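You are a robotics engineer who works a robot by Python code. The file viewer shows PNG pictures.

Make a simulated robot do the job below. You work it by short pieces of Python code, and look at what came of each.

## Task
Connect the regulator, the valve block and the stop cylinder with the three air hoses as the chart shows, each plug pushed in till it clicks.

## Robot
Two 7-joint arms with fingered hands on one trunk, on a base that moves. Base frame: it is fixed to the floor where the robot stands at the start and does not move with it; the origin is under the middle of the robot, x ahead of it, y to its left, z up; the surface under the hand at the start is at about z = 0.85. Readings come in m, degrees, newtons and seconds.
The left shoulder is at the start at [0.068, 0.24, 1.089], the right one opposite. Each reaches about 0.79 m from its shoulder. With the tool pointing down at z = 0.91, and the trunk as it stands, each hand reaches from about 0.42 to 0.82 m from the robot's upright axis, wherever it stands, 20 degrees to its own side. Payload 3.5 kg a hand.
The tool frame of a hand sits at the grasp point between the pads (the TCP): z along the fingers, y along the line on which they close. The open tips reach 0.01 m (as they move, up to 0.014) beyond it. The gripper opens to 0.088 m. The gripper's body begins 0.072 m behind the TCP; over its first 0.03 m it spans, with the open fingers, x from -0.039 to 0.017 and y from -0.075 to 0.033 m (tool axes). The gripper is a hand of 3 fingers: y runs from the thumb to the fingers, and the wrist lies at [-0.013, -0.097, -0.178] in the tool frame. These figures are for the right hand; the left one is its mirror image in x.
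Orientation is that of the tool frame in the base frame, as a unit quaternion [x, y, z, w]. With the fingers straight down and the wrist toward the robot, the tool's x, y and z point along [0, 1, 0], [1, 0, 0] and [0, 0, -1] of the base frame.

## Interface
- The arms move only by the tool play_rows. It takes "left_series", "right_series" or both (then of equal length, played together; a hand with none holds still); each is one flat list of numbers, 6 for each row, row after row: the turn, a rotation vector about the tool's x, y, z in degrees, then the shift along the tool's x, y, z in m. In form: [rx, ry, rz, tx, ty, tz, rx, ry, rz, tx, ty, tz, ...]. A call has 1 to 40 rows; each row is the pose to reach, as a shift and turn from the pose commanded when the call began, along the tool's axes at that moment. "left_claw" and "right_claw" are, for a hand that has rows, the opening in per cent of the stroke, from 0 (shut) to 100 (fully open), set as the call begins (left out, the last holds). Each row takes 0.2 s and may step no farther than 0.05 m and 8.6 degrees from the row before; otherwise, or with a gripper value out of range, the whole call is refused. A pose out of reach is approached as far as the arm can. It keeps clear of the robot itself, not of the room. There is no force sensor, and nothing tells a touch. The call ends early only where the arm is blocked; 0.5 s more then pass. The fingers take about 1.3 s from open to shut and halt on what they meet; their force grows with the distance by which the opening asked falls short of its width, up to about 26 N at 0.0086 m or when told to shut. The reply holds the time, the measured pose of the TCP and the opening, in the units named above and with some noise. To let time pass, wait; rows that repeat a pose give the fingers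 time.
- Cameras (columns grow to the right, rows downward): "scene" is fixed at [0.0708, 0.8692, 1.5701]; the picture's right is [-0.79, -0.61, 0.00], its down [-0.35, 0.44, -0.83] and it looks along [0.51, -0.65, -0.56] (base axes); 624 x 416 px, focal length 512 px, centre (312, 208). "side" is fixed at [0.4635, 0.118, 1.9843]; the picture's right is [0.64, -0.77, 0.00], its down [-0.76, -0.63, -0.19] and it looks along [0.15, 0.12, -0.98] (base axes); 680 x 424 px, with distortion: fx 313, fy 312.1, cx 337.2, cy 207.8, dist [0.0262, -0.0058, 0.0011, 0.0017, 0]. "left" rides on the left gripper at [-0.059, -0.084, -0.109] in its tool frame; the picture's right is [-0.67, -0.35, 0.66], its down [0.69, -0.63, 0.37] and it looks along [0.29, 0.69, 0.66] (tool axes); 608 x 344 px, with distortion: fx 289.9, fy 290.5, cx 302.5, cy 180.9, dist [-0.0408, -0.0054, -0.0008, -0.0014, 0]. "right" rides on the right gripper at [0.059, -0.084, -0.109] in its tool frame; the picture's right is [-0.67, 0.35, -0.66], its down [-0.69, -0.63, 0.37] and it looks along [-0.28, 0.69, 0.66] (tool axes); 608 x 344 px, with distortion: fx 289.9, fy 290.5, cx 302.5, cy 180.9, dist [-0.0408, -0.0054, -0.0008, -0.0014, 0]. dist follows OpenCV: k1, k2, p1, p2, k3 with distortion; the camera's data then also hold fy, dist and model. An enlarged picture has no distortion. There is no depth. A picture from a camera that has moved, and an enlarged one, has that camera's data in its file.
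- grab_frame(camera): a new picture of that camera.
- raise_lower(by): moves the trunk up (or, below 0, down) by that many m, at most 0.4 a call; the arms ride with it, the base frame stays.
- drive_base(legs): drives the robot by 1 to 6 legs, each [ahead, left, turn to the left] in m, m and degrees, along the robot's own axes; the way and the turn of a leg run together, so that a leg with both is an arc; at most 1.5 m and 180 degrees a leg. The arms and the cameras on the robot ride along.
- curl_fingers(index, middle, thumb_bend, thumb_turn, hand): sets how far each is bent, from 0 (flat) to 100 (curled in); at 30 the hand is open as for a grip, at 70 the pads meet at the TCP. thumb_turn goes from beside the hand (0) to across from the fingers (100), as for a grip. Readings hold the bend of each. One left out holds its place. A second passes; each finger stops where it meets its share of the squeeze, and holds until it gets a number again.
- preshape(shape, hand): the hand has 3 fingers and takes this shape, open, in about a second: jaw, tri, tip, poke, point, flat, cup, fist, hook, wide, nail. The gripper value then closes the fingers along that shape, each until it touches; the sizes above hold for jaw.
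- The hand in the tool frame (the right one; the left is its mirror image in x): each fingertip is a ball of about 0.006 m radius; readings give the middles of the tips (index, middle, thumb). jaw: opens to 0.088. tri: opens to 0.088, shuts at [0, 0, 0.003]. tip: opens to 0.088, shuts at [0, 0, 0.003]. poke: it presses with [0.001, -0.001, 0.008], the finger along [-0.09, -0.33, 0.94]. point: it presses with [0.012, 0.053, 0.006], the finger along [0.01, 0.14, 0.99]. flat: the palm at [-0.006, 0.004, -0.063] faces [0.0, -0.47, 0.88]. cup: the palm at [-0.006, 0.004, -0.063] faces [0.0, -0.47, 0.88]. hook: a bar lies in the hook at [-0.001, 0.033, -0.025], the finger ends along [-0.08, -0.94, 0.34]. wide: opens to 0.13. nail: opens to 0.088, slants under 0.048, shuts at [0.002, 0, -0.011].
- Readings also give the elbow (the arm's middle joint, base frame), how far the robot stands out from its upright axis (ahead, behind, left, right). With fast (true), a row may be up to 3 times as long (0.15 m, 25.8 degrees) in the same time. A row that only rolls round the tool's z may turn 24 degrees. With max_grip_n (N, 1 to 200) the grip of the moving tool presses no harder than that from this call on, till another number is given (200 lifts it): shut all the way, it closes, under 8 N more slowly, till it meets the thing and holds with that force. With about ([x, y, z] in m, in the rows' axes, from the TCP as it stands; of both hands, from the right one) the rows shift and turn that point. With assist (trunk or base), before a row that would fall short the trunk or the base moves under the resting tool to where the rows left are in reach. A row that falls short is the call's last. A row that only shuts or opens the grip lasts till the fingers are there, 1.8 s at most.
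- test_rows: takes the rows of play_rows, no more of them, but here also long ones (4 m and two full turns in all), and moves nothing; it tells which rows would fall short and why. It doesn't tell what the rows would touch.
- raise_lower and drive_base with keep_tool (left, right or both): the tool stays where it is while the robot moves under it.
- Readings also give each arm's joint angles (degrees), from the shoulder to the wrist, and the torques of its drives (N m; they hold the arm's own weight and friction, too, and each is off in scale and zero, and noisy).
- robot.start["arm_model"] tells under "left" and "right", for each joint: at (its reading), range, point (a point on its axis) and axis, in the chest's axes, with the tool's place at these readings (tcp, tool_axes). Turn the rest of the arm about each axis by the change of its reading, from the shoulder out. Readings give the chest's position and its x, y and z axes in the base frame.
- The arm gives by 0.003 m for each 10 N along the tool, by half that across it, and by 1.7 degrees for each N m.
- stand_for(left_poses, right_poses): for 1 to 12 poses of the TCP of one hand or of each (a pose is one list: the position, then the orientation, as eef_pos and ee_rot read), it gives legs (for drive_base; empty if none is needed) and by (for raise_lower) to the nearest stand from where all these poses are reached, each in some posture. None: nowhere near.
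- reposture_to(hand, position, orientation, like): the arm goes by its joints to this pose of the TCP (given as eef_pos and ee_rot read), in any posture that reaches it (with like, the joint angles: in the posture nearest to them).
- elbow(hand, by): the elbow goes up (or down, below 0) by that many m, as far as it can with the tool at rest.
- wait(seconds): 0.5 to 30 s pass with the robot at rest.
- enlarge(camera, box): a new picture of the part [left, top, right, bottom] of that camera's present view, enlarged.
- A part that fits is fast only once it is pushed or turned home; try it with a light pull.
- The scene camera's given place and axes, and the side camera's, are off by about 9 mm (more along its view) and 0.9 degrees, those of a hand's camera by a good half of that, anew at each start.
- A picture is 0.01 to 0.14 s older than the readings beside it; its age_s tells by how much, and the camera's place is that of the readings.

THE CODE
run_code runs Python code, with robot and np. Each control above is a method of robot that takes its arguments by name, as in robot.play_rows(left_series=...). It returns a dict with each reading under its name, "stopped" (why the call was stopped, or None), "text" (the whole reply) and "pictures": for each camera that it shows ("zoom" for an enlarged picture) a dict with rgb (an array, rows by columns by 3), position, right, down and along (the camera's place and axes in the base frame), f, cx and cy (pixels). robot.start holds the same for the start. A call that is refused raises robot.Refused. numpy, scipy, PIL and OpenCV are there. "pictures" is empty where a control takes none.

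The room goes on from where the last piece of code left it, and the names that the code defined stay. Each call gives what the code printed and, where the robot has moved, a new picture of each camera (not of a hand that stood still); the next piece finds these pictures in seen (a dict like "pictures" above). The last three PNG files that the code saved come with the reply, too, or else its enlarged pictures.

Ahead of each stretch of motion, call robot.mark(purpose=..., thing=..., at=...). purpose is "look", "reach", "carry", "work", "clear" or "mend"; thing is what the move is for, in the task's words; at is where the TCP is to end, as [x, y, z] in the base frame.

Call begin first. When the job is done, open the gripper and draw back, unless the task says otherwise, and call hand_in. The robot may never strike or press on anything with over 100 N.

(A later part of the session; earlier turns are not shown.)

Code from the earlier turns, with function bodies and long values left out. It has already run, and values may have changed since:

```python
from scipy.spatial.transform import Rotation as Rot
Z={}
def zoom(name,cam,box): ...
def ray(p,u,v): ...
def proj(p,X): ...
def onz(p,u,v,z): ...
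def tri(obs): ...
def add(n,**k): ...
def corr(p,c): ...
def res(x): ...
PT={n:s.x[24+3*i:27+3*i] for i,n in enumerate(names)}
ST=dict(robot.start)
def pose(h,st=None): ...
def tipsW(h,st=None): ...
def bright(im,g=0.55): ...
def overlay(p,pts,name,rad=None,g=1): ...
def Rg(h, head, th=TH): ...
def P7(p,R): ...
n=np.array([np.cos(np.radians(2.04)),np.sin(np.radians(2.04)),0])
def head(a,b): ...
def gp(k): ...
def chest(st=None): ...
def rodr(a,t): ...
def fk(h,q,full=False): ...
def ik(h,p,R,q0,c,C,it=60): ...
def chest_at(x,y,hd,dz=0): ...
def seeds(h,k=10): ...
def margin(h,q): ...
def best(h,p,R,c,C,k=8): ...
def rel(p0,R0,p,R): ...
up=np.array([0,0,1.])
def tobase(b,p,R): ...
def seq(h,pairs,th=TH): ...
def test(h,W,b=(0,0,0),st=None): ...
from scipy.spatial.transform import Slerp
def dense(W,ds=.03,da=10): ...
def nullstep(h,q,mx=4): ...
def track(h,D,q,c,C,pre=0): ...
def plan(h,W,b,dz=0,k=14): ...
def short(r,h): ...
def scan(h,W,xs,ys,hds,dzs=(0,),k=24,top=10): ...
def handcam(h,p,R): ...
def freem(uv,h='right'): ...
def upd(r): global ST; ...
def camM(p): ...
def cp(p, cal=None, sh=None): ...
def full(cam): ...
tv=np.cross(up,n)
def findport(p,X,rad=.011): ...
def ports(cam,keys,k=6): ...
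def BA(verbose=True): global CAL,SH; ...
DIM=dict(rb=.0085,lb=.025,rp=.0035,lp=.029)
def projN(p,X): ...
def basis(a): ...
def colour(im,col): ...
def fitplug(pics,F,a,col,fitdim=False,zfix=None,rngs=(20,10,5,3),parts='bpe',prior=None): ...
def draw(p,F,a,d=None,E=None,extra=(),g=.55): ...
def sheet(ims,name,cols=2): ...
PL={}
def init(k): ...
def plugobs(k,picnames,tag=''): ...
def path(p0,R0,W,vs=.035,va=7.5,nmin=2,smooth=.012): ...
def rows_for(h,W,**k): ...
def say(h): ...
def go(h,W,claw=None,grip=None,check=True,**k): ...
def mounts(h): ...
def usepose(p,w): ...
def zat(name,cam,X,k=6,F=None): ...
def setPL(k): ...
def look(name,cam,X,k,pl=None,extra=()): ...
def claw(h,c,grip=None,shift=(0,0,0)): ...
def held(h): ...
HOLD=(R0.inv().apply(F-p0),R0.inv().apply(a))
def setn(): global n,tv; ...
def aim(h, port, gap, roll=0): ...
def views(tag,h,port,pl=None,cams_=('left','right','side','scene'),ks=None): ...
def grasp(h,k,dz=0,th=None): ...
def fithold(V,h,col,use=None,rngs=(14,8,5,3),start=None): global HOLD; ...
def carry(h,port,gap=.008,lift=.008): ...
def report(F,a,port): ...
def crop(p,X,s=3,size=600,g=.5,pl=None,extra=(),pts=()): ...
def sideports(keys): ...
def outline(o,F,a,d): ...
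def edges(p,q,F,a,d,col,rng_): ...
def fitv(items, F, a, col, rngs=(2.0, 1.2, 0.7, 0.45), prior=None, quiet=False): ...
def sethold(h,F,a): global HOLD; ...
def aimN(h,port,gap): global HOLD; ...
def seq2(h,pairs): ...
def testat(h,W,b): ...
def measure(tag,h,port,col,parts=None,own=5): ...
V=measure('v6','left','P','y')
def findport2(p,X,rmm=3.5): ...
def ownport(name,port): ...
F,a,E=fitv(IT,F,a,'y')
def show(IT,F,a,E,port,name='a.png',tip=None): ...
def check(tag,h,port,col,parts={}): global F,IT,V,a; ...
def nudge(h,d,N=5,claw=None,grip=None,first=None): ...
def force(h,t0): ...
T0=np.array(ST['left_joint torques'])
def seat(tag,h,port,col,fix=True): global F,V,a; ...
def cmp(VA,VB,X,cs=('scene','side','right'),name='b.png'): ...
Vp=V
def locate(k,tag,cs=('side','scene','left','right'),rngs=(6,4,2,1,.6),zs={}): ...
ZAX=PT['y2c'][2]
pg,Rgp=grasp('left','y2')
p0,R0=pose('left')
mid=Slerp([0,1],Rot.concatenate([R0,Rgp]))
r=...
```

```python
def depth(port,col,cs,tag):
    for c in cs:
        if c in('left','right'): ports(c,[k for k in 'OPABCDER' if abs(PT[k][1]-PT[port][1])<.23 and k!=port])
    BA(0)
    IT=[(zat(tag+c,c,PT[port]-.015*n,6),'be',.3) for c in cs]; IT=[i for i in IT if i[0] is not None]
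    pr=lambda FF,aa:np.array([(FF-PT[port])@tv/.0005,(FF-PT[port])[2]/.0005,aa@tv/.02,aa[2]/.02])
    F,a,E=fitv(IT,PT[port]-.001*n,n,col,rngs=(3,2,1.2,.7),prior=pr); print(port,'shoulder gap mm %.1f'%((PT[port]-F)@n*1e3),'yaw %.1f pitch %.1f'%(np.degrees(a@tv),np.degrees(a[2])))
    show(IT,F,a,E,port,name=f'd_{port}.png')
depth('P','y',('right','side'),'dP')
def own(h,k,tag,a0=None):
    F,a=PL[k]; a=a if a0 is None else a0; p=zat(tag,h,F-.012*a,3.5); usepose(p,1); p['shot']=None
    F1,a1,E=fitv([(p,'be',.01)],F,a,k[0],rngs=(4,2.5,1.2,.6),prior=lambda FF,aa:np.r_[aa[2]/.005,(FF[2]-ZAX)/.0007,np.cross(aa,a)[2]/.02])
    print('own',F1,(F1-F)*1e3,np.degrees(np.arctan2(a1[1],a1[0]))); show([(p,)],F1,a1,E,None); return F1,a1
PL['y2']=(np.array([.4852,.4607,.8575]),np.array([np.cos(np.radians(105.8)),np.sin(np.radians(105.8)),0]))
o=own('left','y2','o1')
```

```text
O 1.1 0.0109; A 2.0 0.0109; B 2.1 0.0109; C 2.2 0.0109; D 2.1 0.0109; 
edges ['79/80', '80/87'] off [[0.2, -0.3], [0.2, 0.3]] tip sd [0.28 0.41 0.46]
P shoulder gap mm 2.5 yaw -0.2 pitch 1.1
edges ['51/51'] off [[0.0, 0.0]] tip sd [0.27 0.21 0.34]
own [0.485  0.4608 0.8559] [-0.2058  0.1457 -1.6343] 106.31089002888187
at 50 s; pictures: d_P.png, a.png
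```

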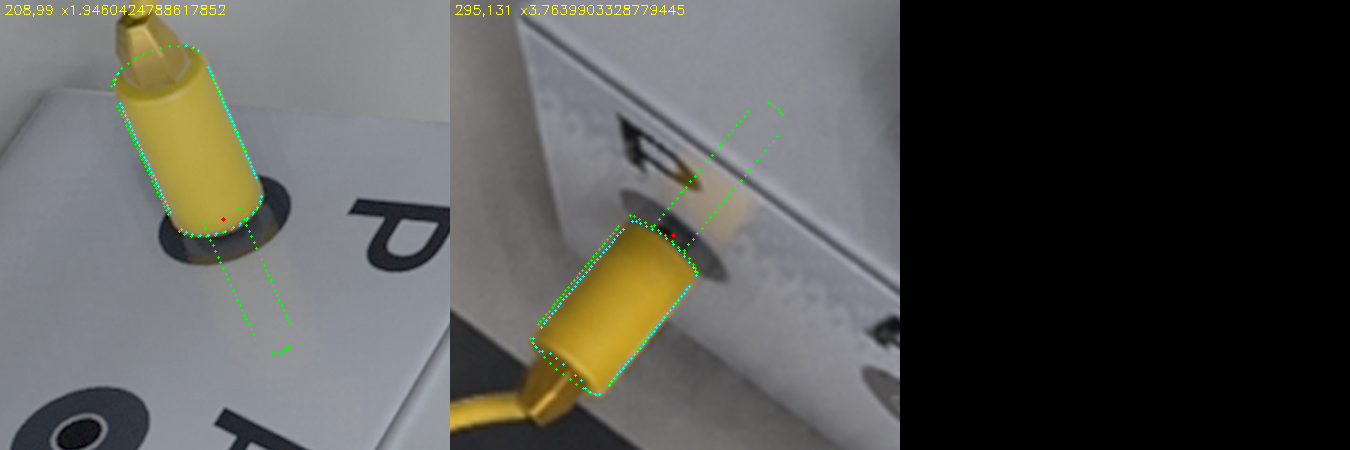

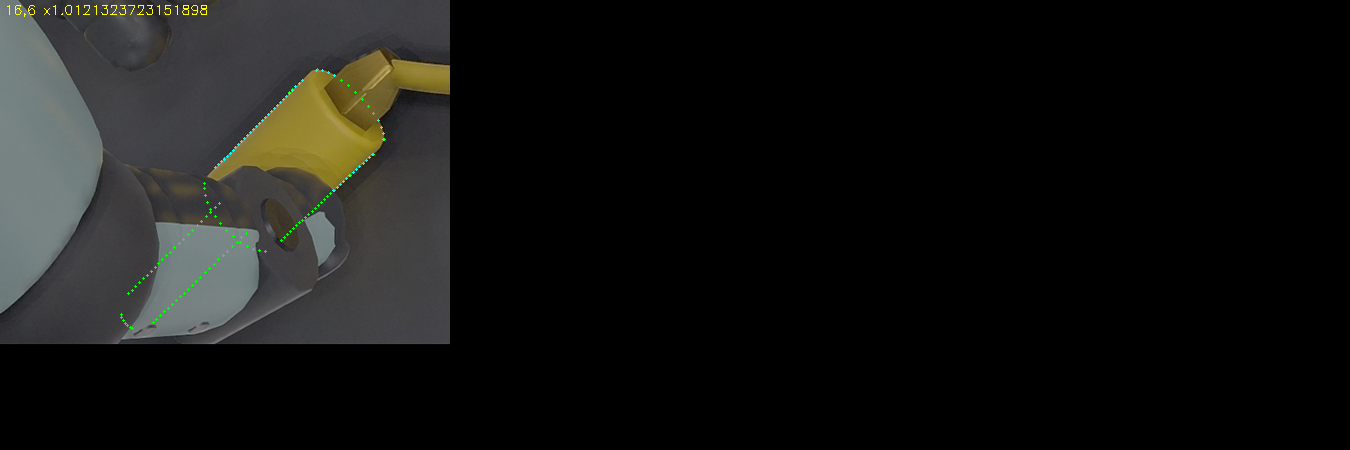

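```python
X=PT['P']-.0275*n; ims=[]
for c in('side','right'):
    for nm in('v9','v10','v11','v12','dP'):
        p=Z[nm+c]; q=cp(p); k=q['f']/np.linalg.norm(q['position']-X)/1e3
        ims.append(crop(p,X-.003*n,12/k,size=330,extra=[X,X-.005*n,X-.01*n],g=.7))
sheet(ims,'b.png',5)
```

```text
at 50 s; pictures: b.png
```

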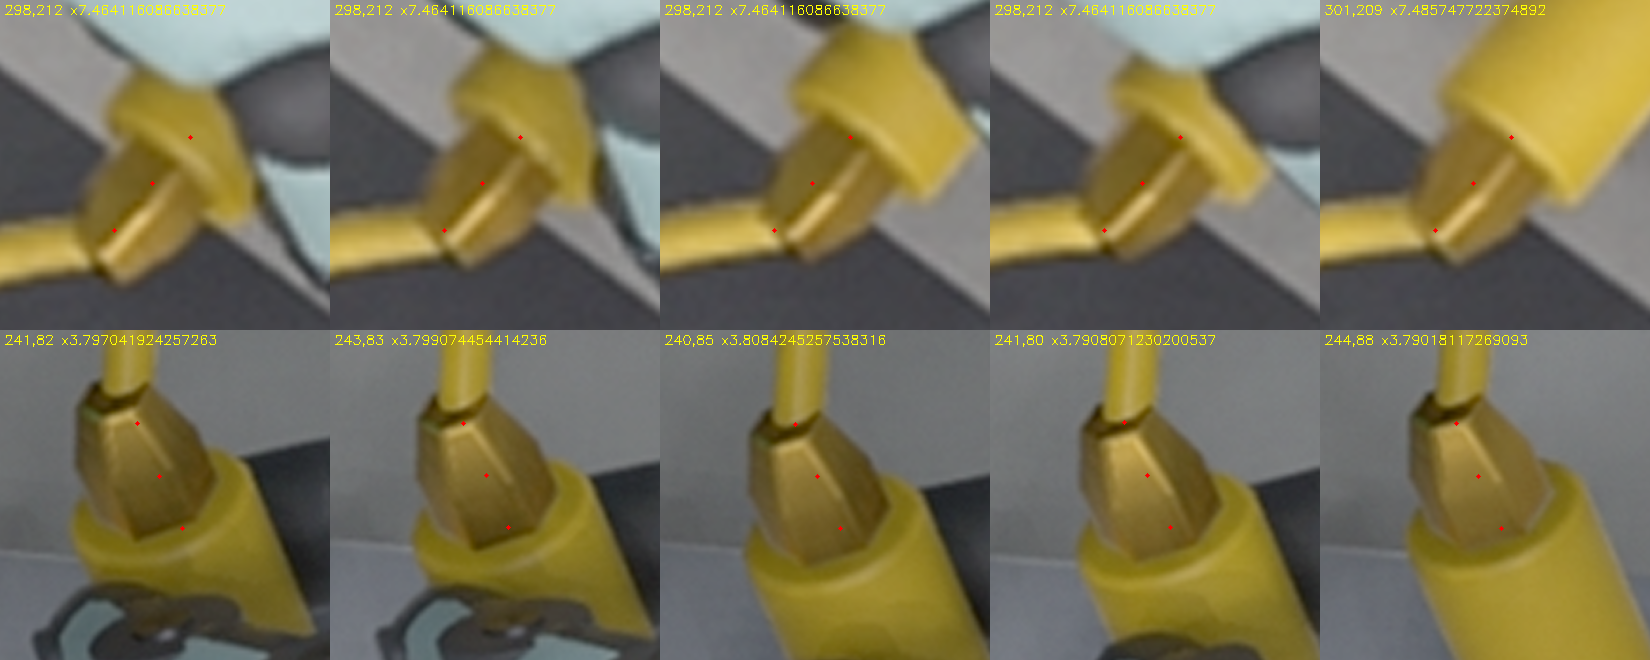

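```python
def pick(h,k,o,tag):
    global V,F,a
    F,a=o; F=F.copy(); F[2]=(F[2]+ZAX)/2; PL[k]=(F,a)
    p,R=grasp(h,k); t0=np.array(ST[h+'_joint torques'])
    r=go(h,[(p,R)],nmin=4); print('  force',force(h,t0))
    if r is None: return
    claw(h,0,grip=14); print('  force',force(h,t0))
    p0,R0=pose(h); sethold(h,F,a)
    V={h:zat(tag+h,h,F-.012*a,3.5)}
    F,a,E=fitv([(V[h],'be',.01)],F,a,k[0],rngs=(5,3,1.5,.6),prior=lambda FF,aa:np.r_[aa[2]/.02,(FF[2]-ZAX)/.001]); sethold(h,F,a); print(HOLD)
    show([(V[h],)],F,a,E,None)
pick('left','y2',o,'g2')
```

```text
left t 51.0 pos [0.4902 0.443  0.8605] open 0.0307 q [ 120.   35. -109.  129.   95. -100.  168.] tips [[-0.0049, 0.0191, 0.0026], [0.0092, 0.0208, 0.0025], [-0.0015, -0.0209, 0.0024]]
  err mm [ 0.0101 -0.0903  0.6139] deg [ 0.1501  0.047  -0.1194] 4 rows
  force [-1.9  1.1  0.1]
left t 52.3 pos [0.4903 0.443  0.861 ] open 0.0139 q [ 120.   35. -109.  129.   95. -100.  168.] tips [[-0.0052, 0.0095, 0.0028], [0.0088, 0.011, 0.0023], [-0.0006, -0.0161, 0.0024]]
  force [-1.9  0.1 -0.2]
edges ['37/37'] off [[0.0, 0.0]] tip sd [0.77 0.4  0.93]
(array([ 0.0186, -0.0021,  0.0063]), array([ 0.9965, -0.0201,  0.0814]))
at 52 s; pictures: scene, left, side, a.png
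```

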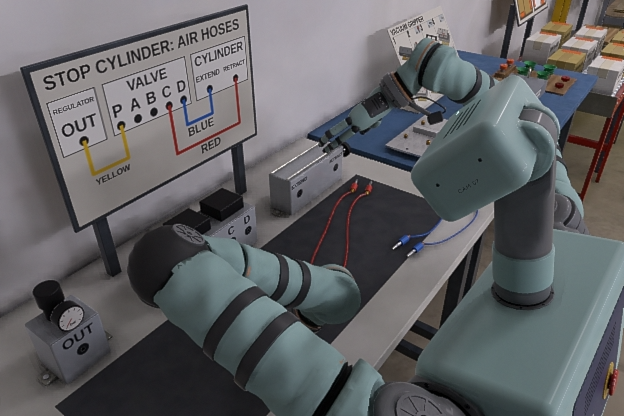

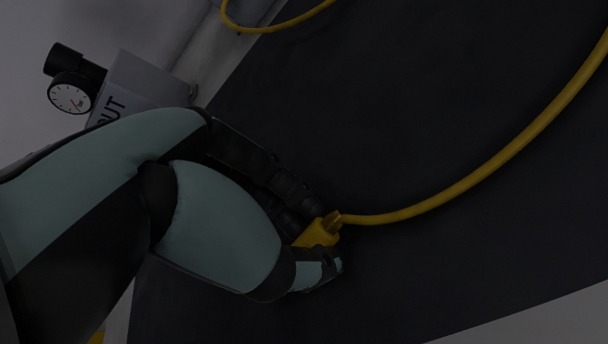

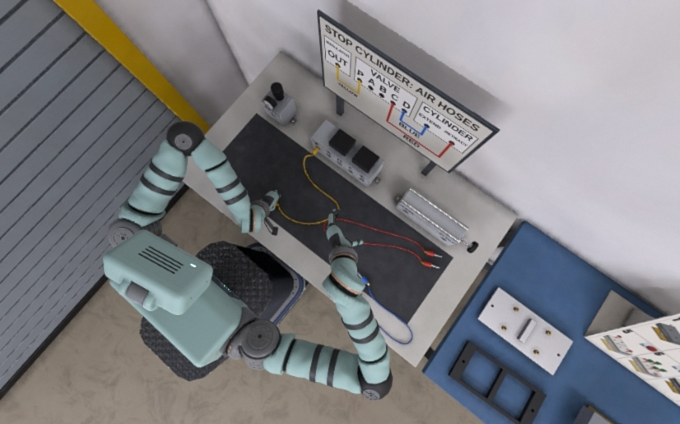

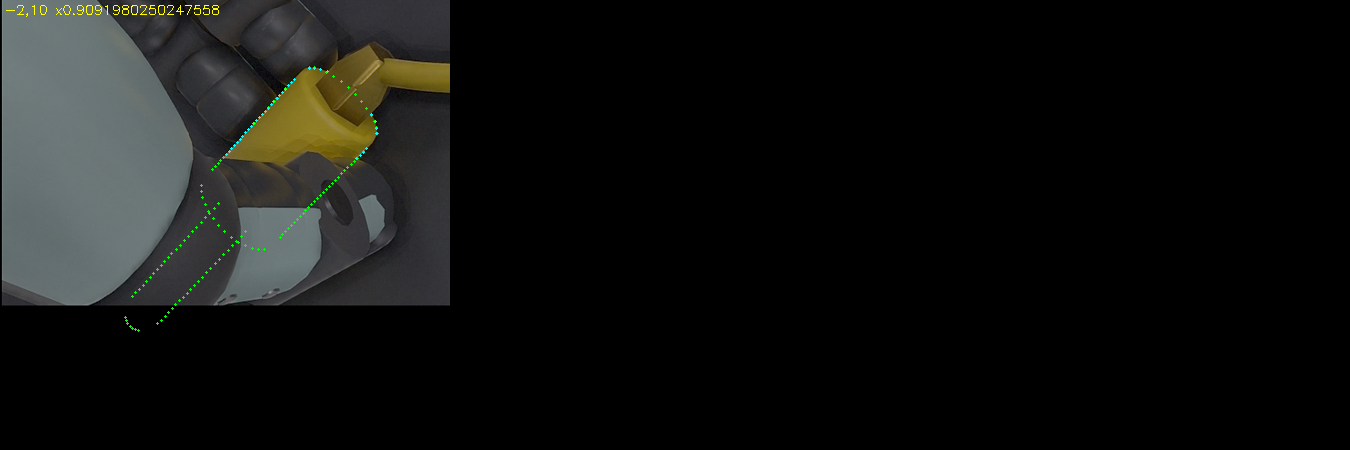

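```python
def yprior(h,sg=.0005):
    p0,R0=pose(h); t=np.array(ST[h+'_fingertips']); ym=((t[0,1]+t[1,1])/2+t[2,1])/2-.0003
    def f(FF,aa):
        Ft=R0.inv().apply(FF-p0); at=R0.inv().apply(aa); return (Ft[1]-Ft[0]/at[0]*at[1]-ym)/sg
    return f
def refit(h,col):
    global F,a
    usepose(V[h],1); V[h]['shot']=None; yp=yprior(h)
    F,a,E=fitv([(V[h],'be',.01)],F,a,col,rngs=(3,1.5,.6),prior=lambda FF,aa:np.r_[aa[2]/.02,(FF[2]-ZAX)/.002,yp(FF,aa)]); sethold(h,F,a); print(HOLD)
refit('left','y')
def carry(h,port,gap=.008,lift=.008,via=None):
    p,R=aim(h,port,gap); p0,R0=pose(h); mid=Slerp([0,1],Rot.concatenate([R0,R])); q=p-.025*n
    m=p0+.55*(q-p0) if via is None else np.array(via); m[2]=max(p[2]+lift,m[2])
    return go(h,[(p0+.012*up,R0),(p0+.04*up+.05*(q-p0),mid(.05)),(m,mid(.7)),(q,R),(p,R)],vs=.022,va=7)
robot.mark(purpose='carry',thing='second yellow hose plug to regulator port OUT',at=list(map(float,aim('left','O',.008)[0])))
r=carry('left','O')
if r: check('v13','left','O','y')
```

```text
edges ['37/37'] off [[-0.0, -0.0]] tip sd [0.81 0.41 0.99]
(array([ 0.0183, -0.0023,  0.0053]), array([ 0.9961, -0.0167,  0.0871]))
left t 57.4 pos [0.6793 0.6605 0.9001] open 0.0108 q [ 88.  68. -77.  69. 156. -80. -58.] tips [[-0.0053, 0.0078, 0.0034], [0.0091, 0.0093, 0.0021], [-0.0005, -0.0134, 0.0027]]
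  err mm [-0.422   1.1508 -3.6934] deg [-0.0557  0.0656  0.0107] 20 rows
O none; P none; A 2.5 0.0109; B 2.7 0.0109; C 2.8 0.0109; D 2.6 0.011; 
own port offset mm [1.7  0.35] score 0.9
edges ['31/32', '39/49', '21/21', '29/30'] off [[-0.2, 0.1], [-0.0, 0.3], [0.2, -0.4], [0.3, -0.0]] tip sd [0.18 0.23 0.32]
tip: gap 9.0 left -2.0 up -6.0 | yaw -3.2 pitch -4.6
(array([ 0.0177, -0.0012,  0.0053]), array([0.9854, 0.0397, 0.1654]))
at 57 s; pictures: scene, left, side, a.png
```

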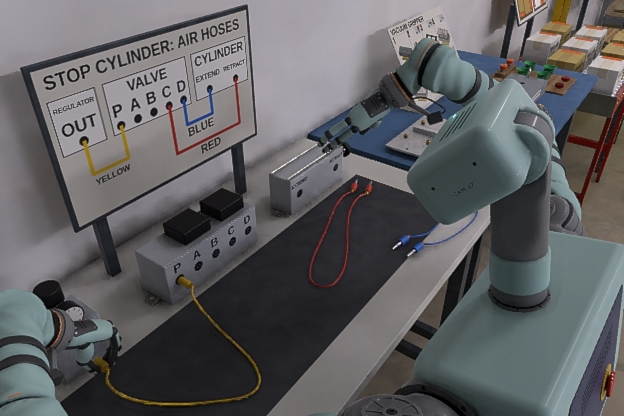

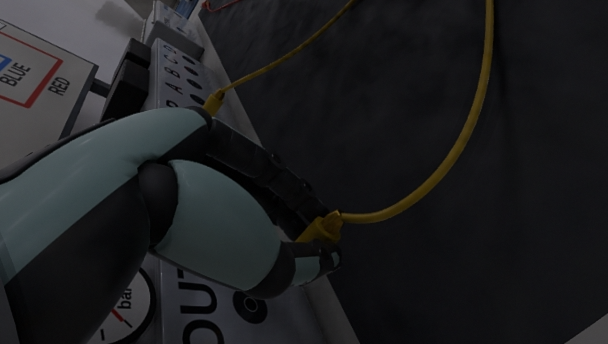

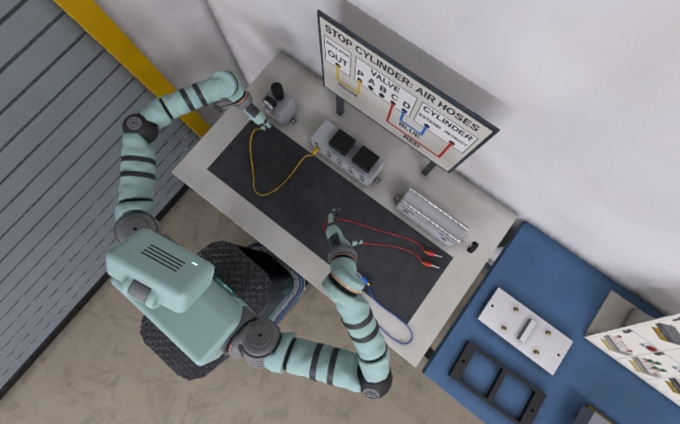

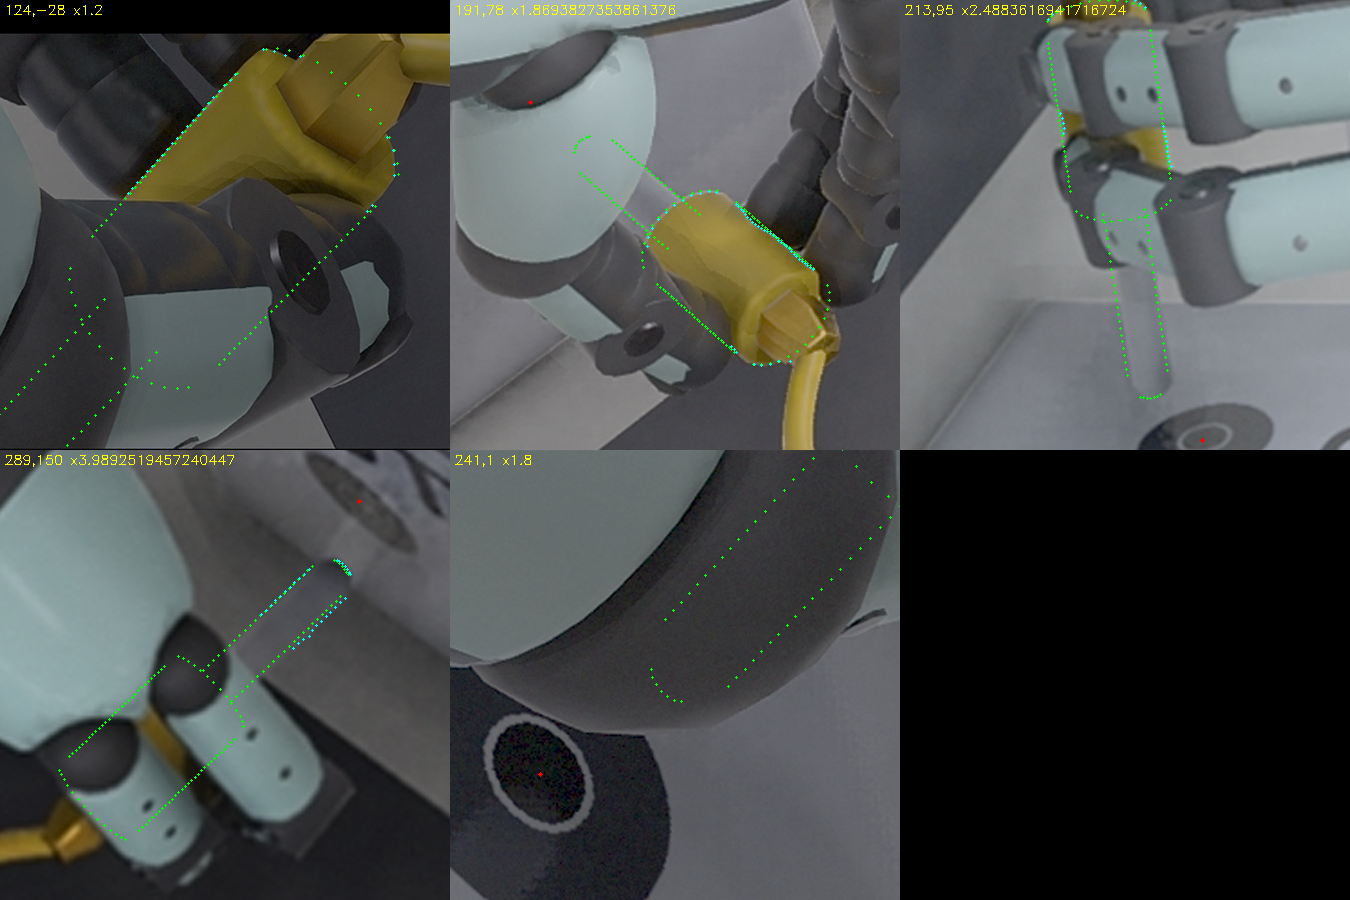

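```python
IT=[(V['left'],'be',.3),(V['scene'],'be',.4),(V['right'],'beqt',.3),(V['side'],'qt',.3)]
F,a,E=fitv(IT,F,a,'y'); report(F,a,'O'); sethold('left',F,a)
print(short(test('left',[aim('left','O',.002),aim('left','O',-.04)]),'left'))
robot.mark(purpose='work',thing='second yellow hose plug into regulator port OUT',at=list(map(float,aim('left','O',-.028)[0])))
r=go('left',[aim('left','O',.002)],nmin=4)
if r: check('v14','left','O','y',dict(right='beqt'))
```

```text
edges ['31/32', '39/49', '47/49', '29/30'] off [[-0.2, 0.1], [-0.1, 0.4], [0.3, -0.3], [0.4, 0.1]] tip sd [0.18 0.2  0.24]
tip: gap 8.9 left -1.9 up -5.7 | yaw -3.0 pitch -4.1
ok
left t 58.4 pos [0.687  0.661  0.9016] open 0.0105 q [ 82.  69. -70.  72. 148. -76. -56.] tips [[-0.0053, 0.0078, 0.0034], [0.0091, 0.0093, 0.0021], [-0.0014, -0.0129, 0.002]]
  err mm [ 1.0302  0.8196 -0.7298] deg [-0.328   0.3065 -0.2283] 4 rows
O none; P none; A 3.3 0.0109; B 3.2 0.0109; C 3.3 0.0109; D 3.0 0.011; 
own port offset mm [-0.35  0.05] score 0.35
edges ['30/31', '40/46', '40/47', '28/28'] off [[-0.1, 0.2], [0.2, 0.1], [0.2, -0.0], [0.0, 0.2]] tip sd [0.18 0.21 0.25]
tip: gap 1.9 left 1.5 up -2.4 | yaw 0.3 pitch -0.7
(array([ 0.0167, -0.0018,  0.0063]), array([0.9861, 0.0269, 0.1637]))
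at 58 s; pictures: scene, left, side, a.png
```

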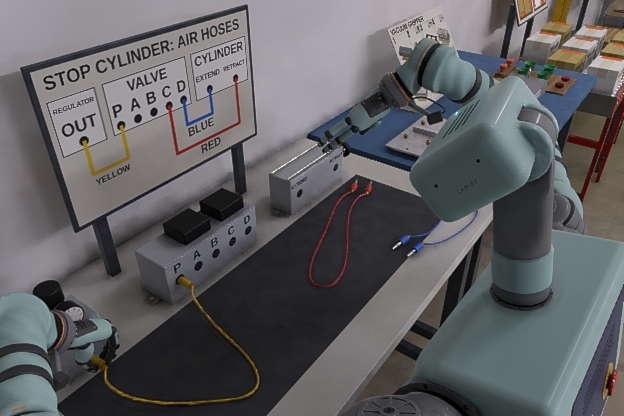

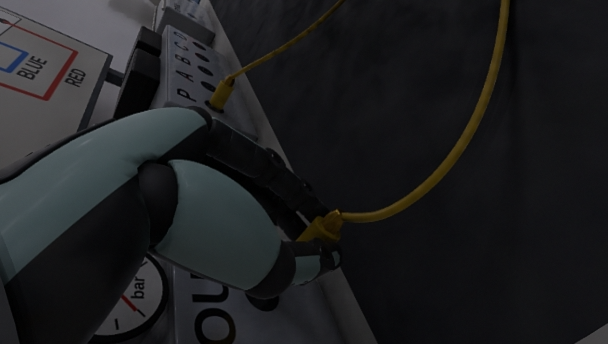

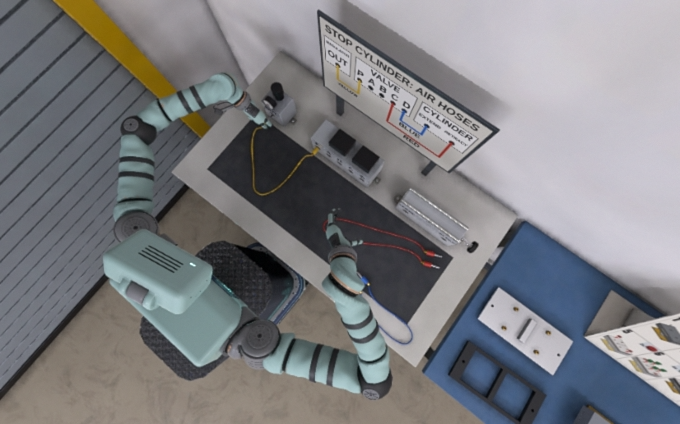

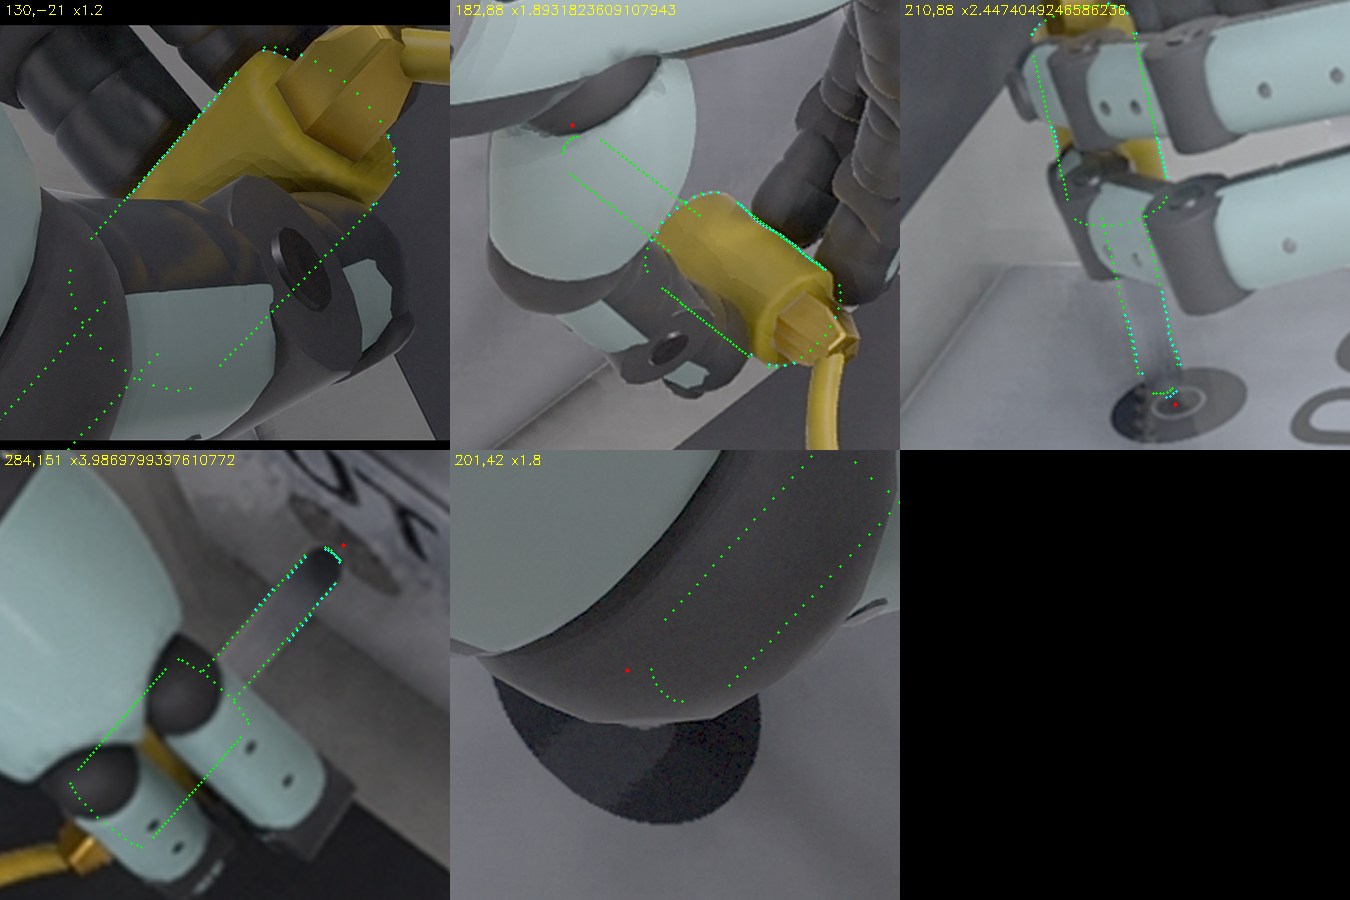

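```python
def trim(h,port,dn=0.):
    t=F+DIM['lp']*a-PT[port]; return nudge(h,-(t@tv)*tv-t[2]*up+dn*n,N=2)
trim('left','O',.0003)
check('v15','left','O','y',dict(right='beqt'))
```

```text
left t 59.0 pos [0.6863 0.6584 0.9043] open 0.0104 q [ 83.  69. -70.  72. 148. -76. -55.] tips [[-0.0053, 0.0078, 0.0034], [0.0091, 0.0093, 0.0021], [-0.0014, -0.0129, 0.002]]
  moved n/left/up mm [-0.8 -2.6  2.7] force n/left/up [0.3 0.1 0.3]
O 2.2 0.0112; P none; A 1.6 0.0109; B 1.7 0.0109; C 1.8 0.0109; D 1.6 0.011; 
own port offset mm [ 1.1 -0.9] score 0.56
edges ['29/29', '40/45', '43/46', '29/30'] off [[0.2, -0.2], [0.0, 0.2], [0.3, 0.1], [0.0, 0.1]] tip sd [0.18 0.2  0.25]
tip: gap 1.4 left -1.1 up 0.2 | yaw 0.6 pitch -0.8
(array([ 0.0177, -0.0015,  0.0066]), array([0.9864, 0.0201, 0.1633]))
at 59 s; pictures: scene, left, side, a.png
```

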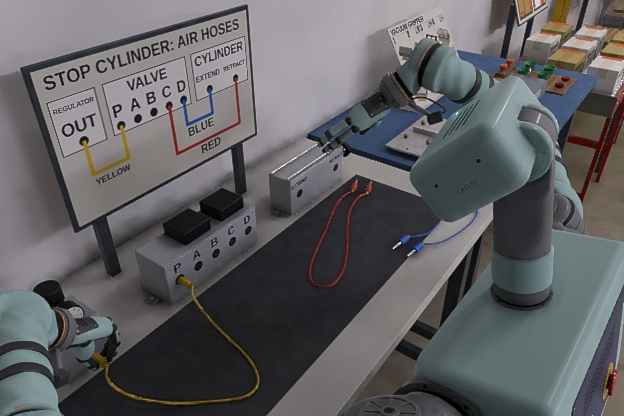

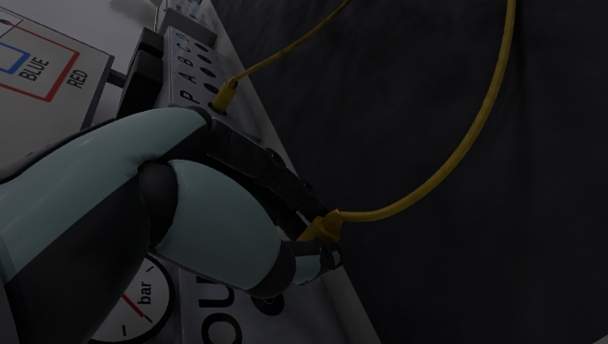

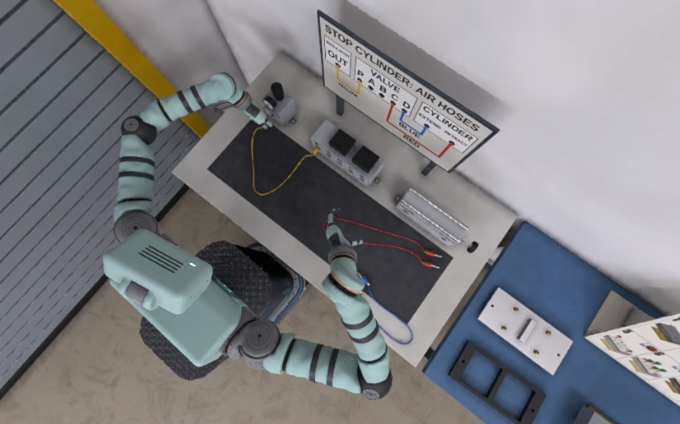

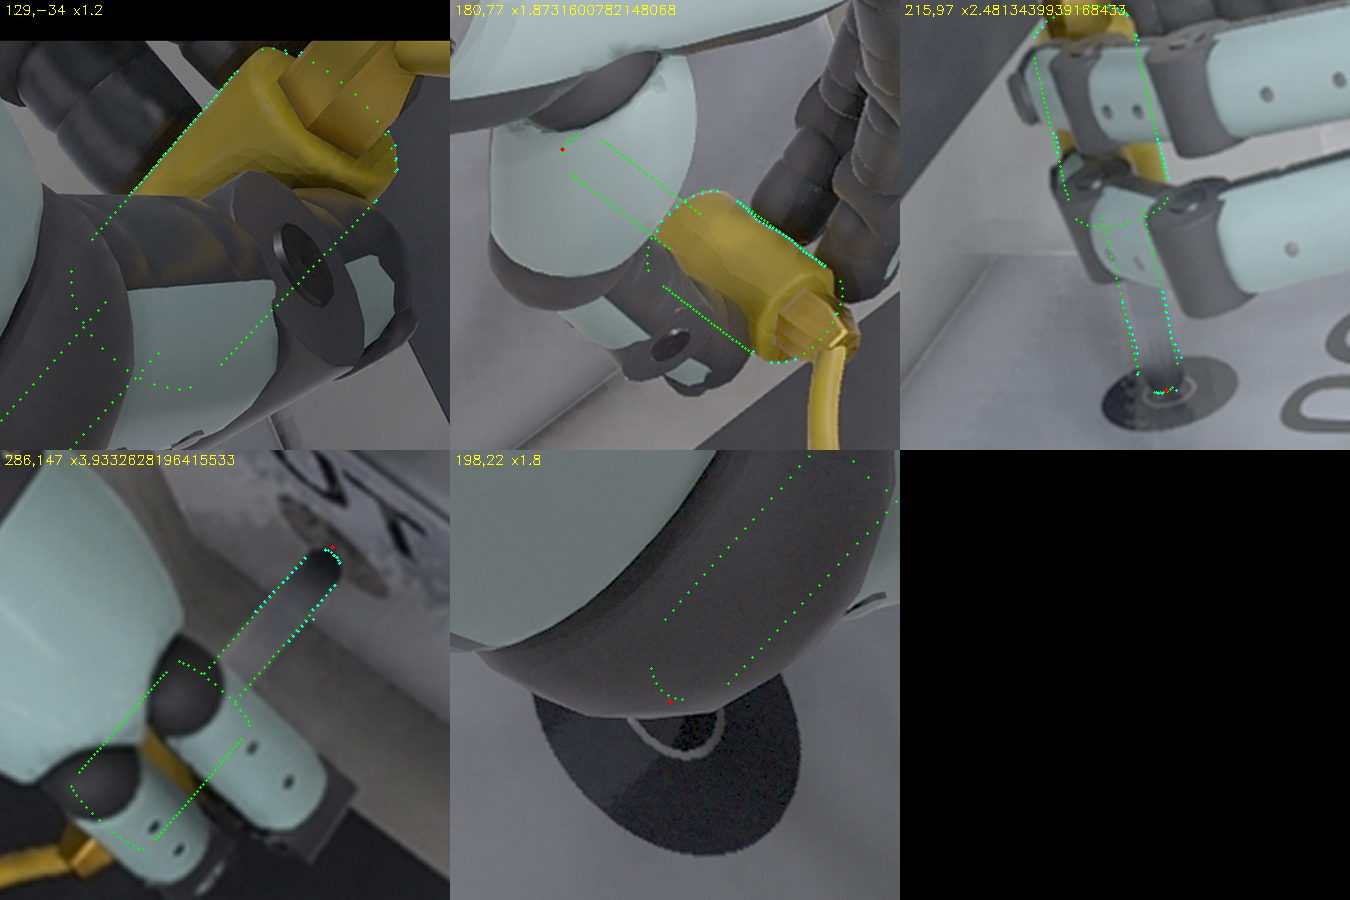

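```python
T0=np.array(ST['left_joint torques']); HOLD0=HOLD
nudge('left',.012*n,N=6,first=.0007*tv)
seat('v16','left','O','y')
```

```text
left t 60.5 pos [0.6987 0.66   0.9053] open 0.0104 q [ 83.  66. -69.  67. 148. -78. -56.] tips [[-0.0053, 0.0078, 0.0034], [0.0091, 0.0093, 0.0021], [-0.0014, -0.0129, 0.002]]
  moved n/left/up mm [12.5  1.1  1. ] force n/left/up [ 5.  -0.1 -0.3]
edges ['19/19', '37/47', '21/22', '3/7'] off [[-0.0, -1.0], [0.5, -0.2], [-0.3, 0.3], [-0.9, -0.8]] tip sd [0.3  0.31 0.36]
shoulder gap mm 19.2
tip: gap -10.5 left 0.7 up -0.9 | yaw 0.9 pitch -2.6
at 61 s; pictures: scene, left, side, a.png
```

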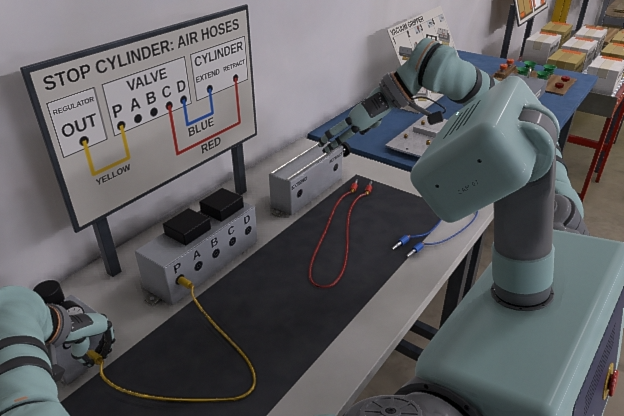

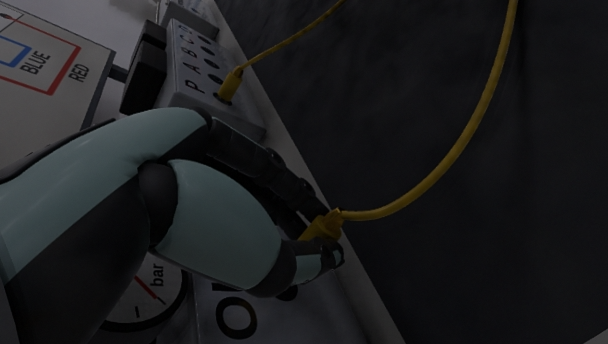

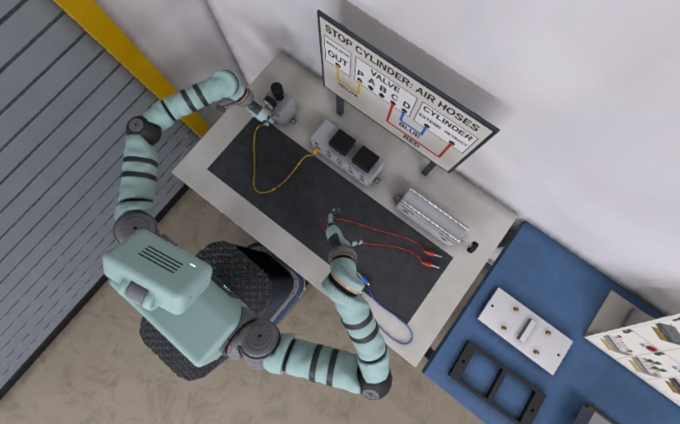

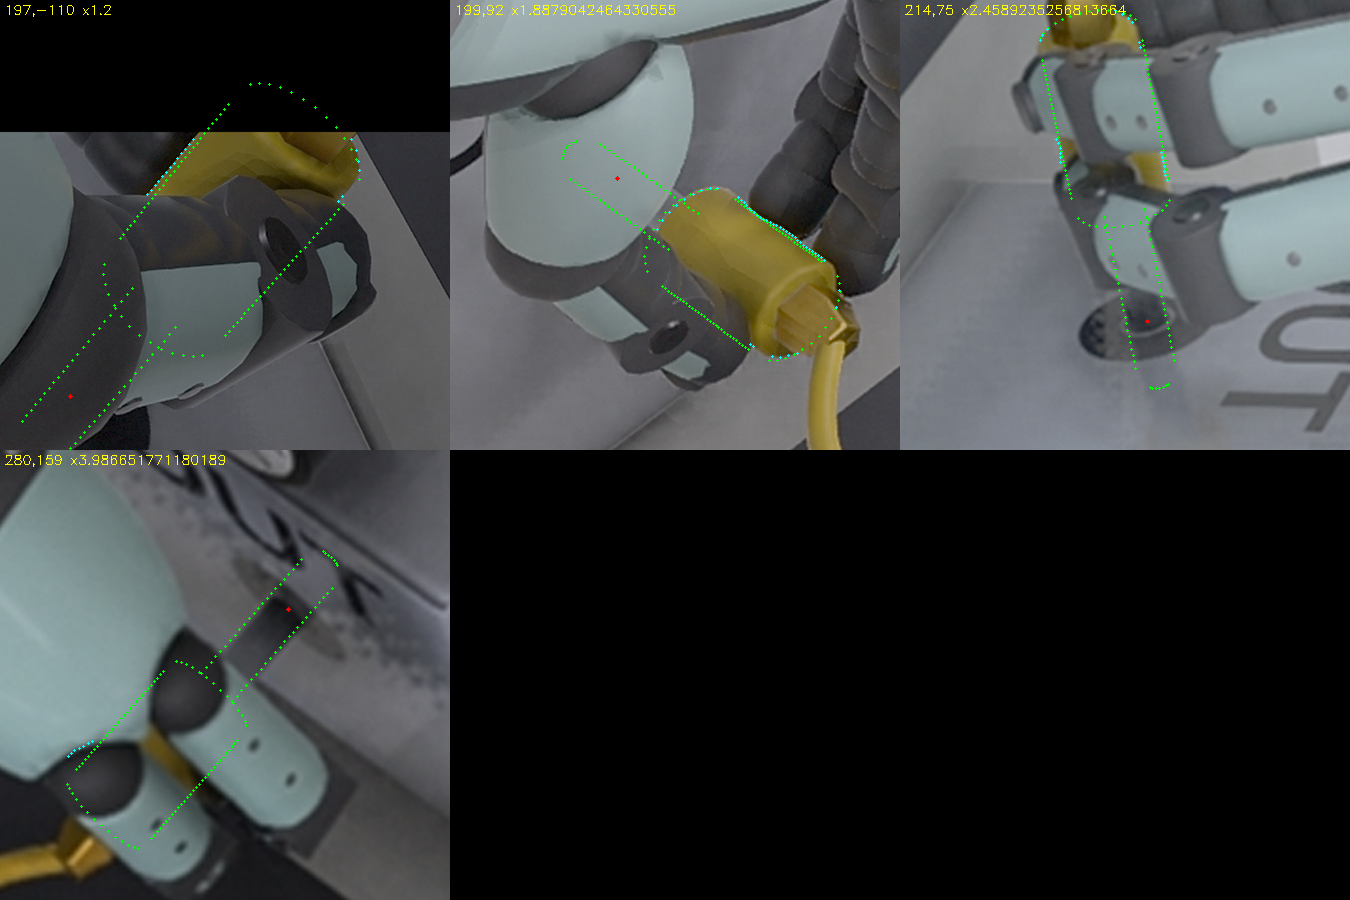

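```python
nudge('left',.014*n,N=5,claw=0,grip=22); print(force('left',T0)); seat('v17','left','O','y')
for i in range(4):
    nudge('left',.0025*n,N=1); print('   TOTAL',force('left',T0)); seat(f'v18{i}','left','O','y')
    if (PT['O']-F)@n<.0013 or force('left',T0)[0]>22: break
```

```text
left t 61.8 pos [0.7099 0.6605 0.904 ] open 0.0089 q [ 83.  63. -66.  62. 147. -82. -56.] tips [[-0.0043, 0.008, 0.0029], [0.0091, 0.0093, 0.0021], [-0.0037, -0.0125, 0.0016]]
  moved n/left/up mm [11.2  0.1 -1.3] force n/left/up [10.3 -0.5  0.6]
[15.4 -0.6  0.3]
edges ['17/21', '34/49', '27/28', '0/6'] off [[-3.0, 2.5], [0.7, 0.2], [-0.7, 0.1], [-0.5, -0.4]] tip sd [0.3  0.32 0.37]
shoulder gap mm 9.5
tip: gap -20.1 left 0.9 up -1.3 | yaw 2.0 pitch -0.9
left t 62.5 pos [0.7144 0.6606 0.9044] open 0.0084 q [ 83.  62. -66.  60. 148. -82. -57.] tips [[-0.0043, 0.008, 0.0029], [0.0091, 0.0093, 0.0021], [-0.0018, -0.0131, 0.0026]]
  moved n/left/up mm [ 4.5 -0.1  0.4] force n/left/up [-3.7  0.6  0.2]
   TOTAL [11.8  0.1  0.5]
edges ['18/21', '38/49', '23/26', '8/8'] off [[-2.6, 2.4], [0.1, 0.1], [0.1, 0.3], [-0.4, 0.7]] tip sd [0.25 0.31 0.37]
shoulder gap mm 6.3
tip: gap -23.4 left 1.0 up -0.5 | yaw 1.8 pitch -0.7
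left t 63.0 pos [0.7144 0.6612 0.9039] open 0.0085 q [ 83.  62. -66.  60. 148. -83. -57.] tips [[-0.0043, 0.008, 0.0029], [0.0091, 0.0093, 0.0021], [-0.0019, -0.0118, 0.0024]]
  moved n/left/up mm [ 0.   0.6 -0.5] force n/left/up [-0.4 -0.1  0.1]
   TOTAL [11.4  0.1  0.5]
edges ['19/19', '34/49', '24/26', '5/7'] off [[-0.9, 1.3], [0.1, -0.1], [-0.2, 0.5], [-0.7, 0.4]] tip sd [0.26 0.32 0.37]
shoulder gap mm 4.9
tip: gap -24.8 left 0.7 up -0.9 | yaw 1.5 pitch -0.8
left t 63.4 pos [0.7175 0.6603 0.9047] open 0.0083 q [ 83.  61. -66.  59. 148. -83. -57.] tips [[-0.0043, 0.008, 0.0029], [0.0091, 0.0093, 0.0021], [-0.0017, -0.0125, 0.0021]]
  moved n/left/up mm [ 3.1 -1.   0.8] force n/left/up [ 1.3 -0.3  0.5]
   TOTAL [12.7 -0.2  1. ]
edges ['17/21', '34/50', '25/27', '5/11'] off [[-3.0, 3.1], [-0.4, 0.4], [0.3, -0.1], [0.7, 1.6]] tip sd [0.27 0.31 0.36]
shoulder gap mm 2.0
tip: gap -27.7 left 0.1 up -1.6 | yaw 1.4 pitch -1.2
left t 64.1 pos [0.72   0.6603 0.9043] open 0.0086 q [ 84.  60. -66.  58. 148. -83. -57.] tips [[-0.0043, 0.008, 0.0029], [0.0083, 0.0077, 0.0017], [-0.0017, -0.0125, 0.0021]]
  moved n/left/up mm [ 2.5 -0.1 -0.4] force n/left/up [-0.3 -1.6 -0.3]
   TOTAL [12.4 -1.8  0.7]
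edges ['32/33', '37/50', '22/26', '6/16'] off [[0.2, -1.2], [0.9, -0.1], [-0.8, 0.8], [-2.3, -1.5]] tip sd [0.26 0.31 0.37]
shoulder gap mm -0.4
tip: gap -30.1 left 1.5 up -0.6 | yaw 1.9 pitch -0.6
at 64 s; pictures: scene, left, side, a.png
```

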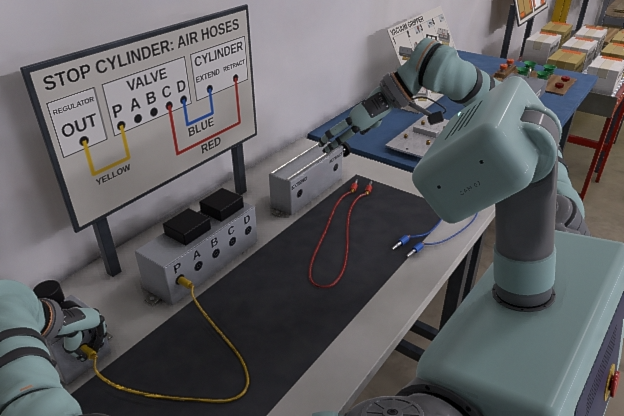

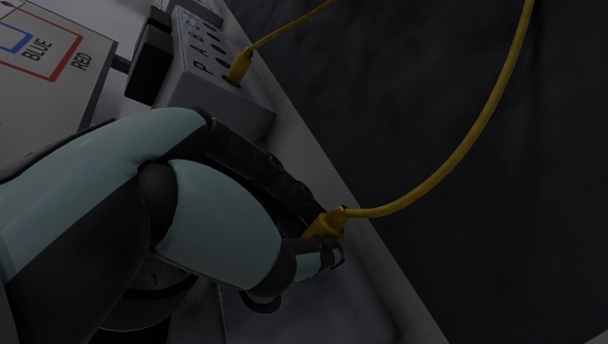

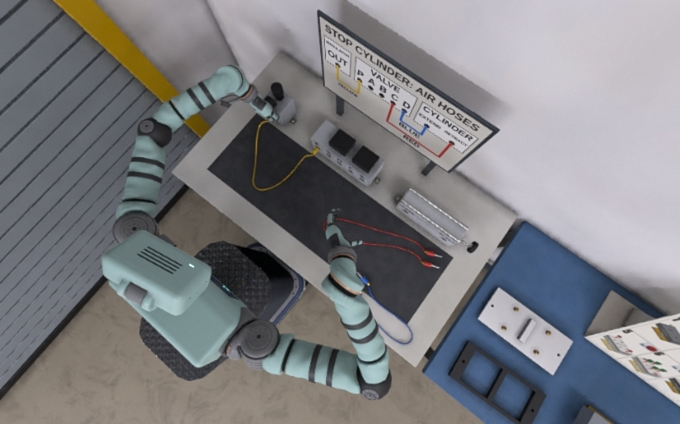

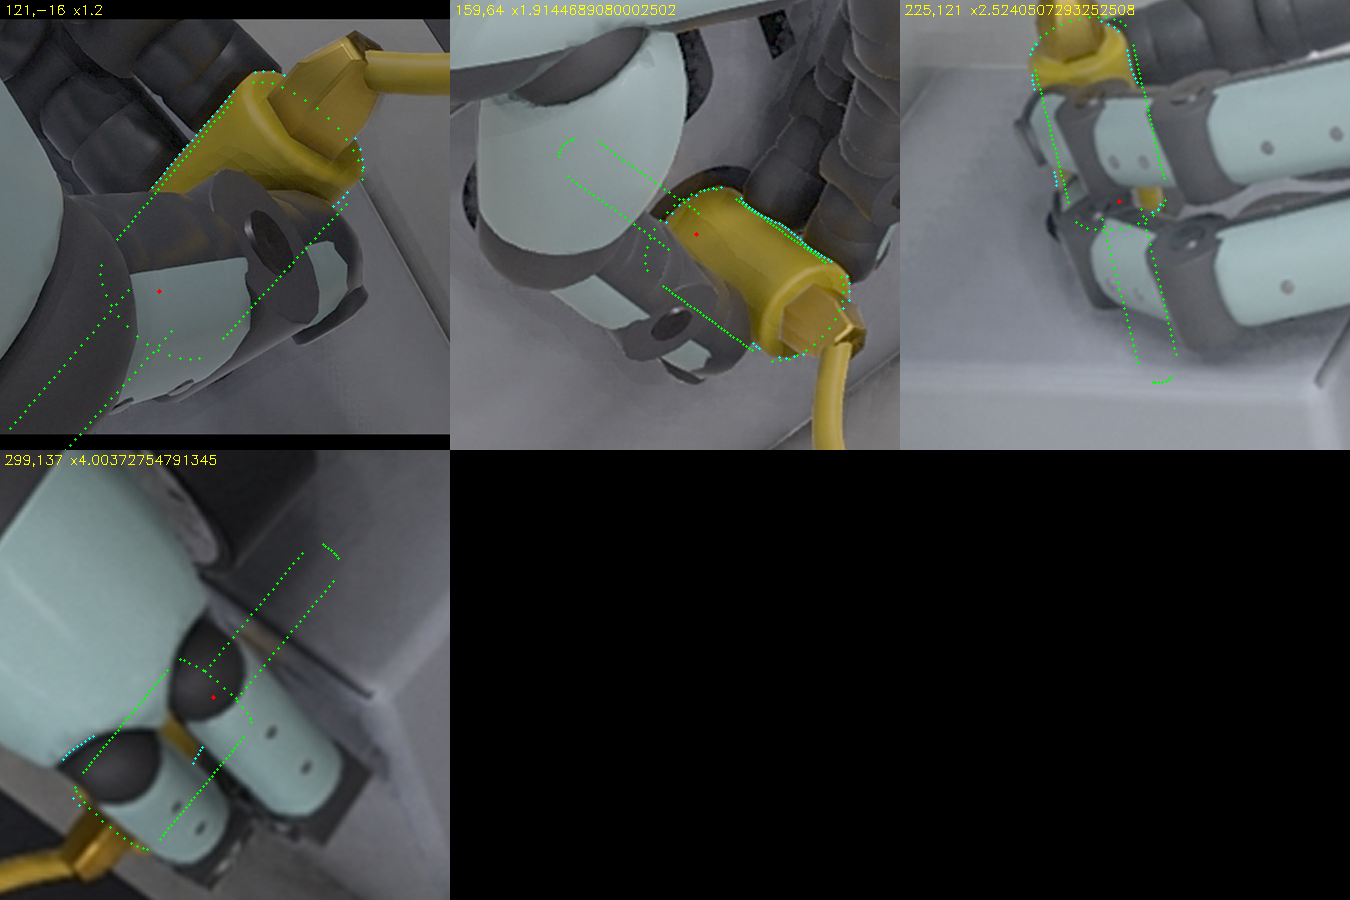

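```python
def strip(names,port,cs=('side','scene'),name='b.png',sz=300):
    X=PT[port]-.0275*n; ims=[]
    for c in cs:
        for nm in names:
            p=Z[nm+c]; q=cp(p); k=q['f']/np.linalg.norm(q['position']-X)/1e3
            ims.append(crop(p,X-.007*n,11/k,size=sz,extra=[X,X-.005*n,X-.01*n,X-.015*n],g=.7))
    sheet(ims,name,len(names))
strip(['v17','v180','v181','v182','v183'],'O',('side','scene','right'))
```

```text
at 64 s; pictures: b.png
```

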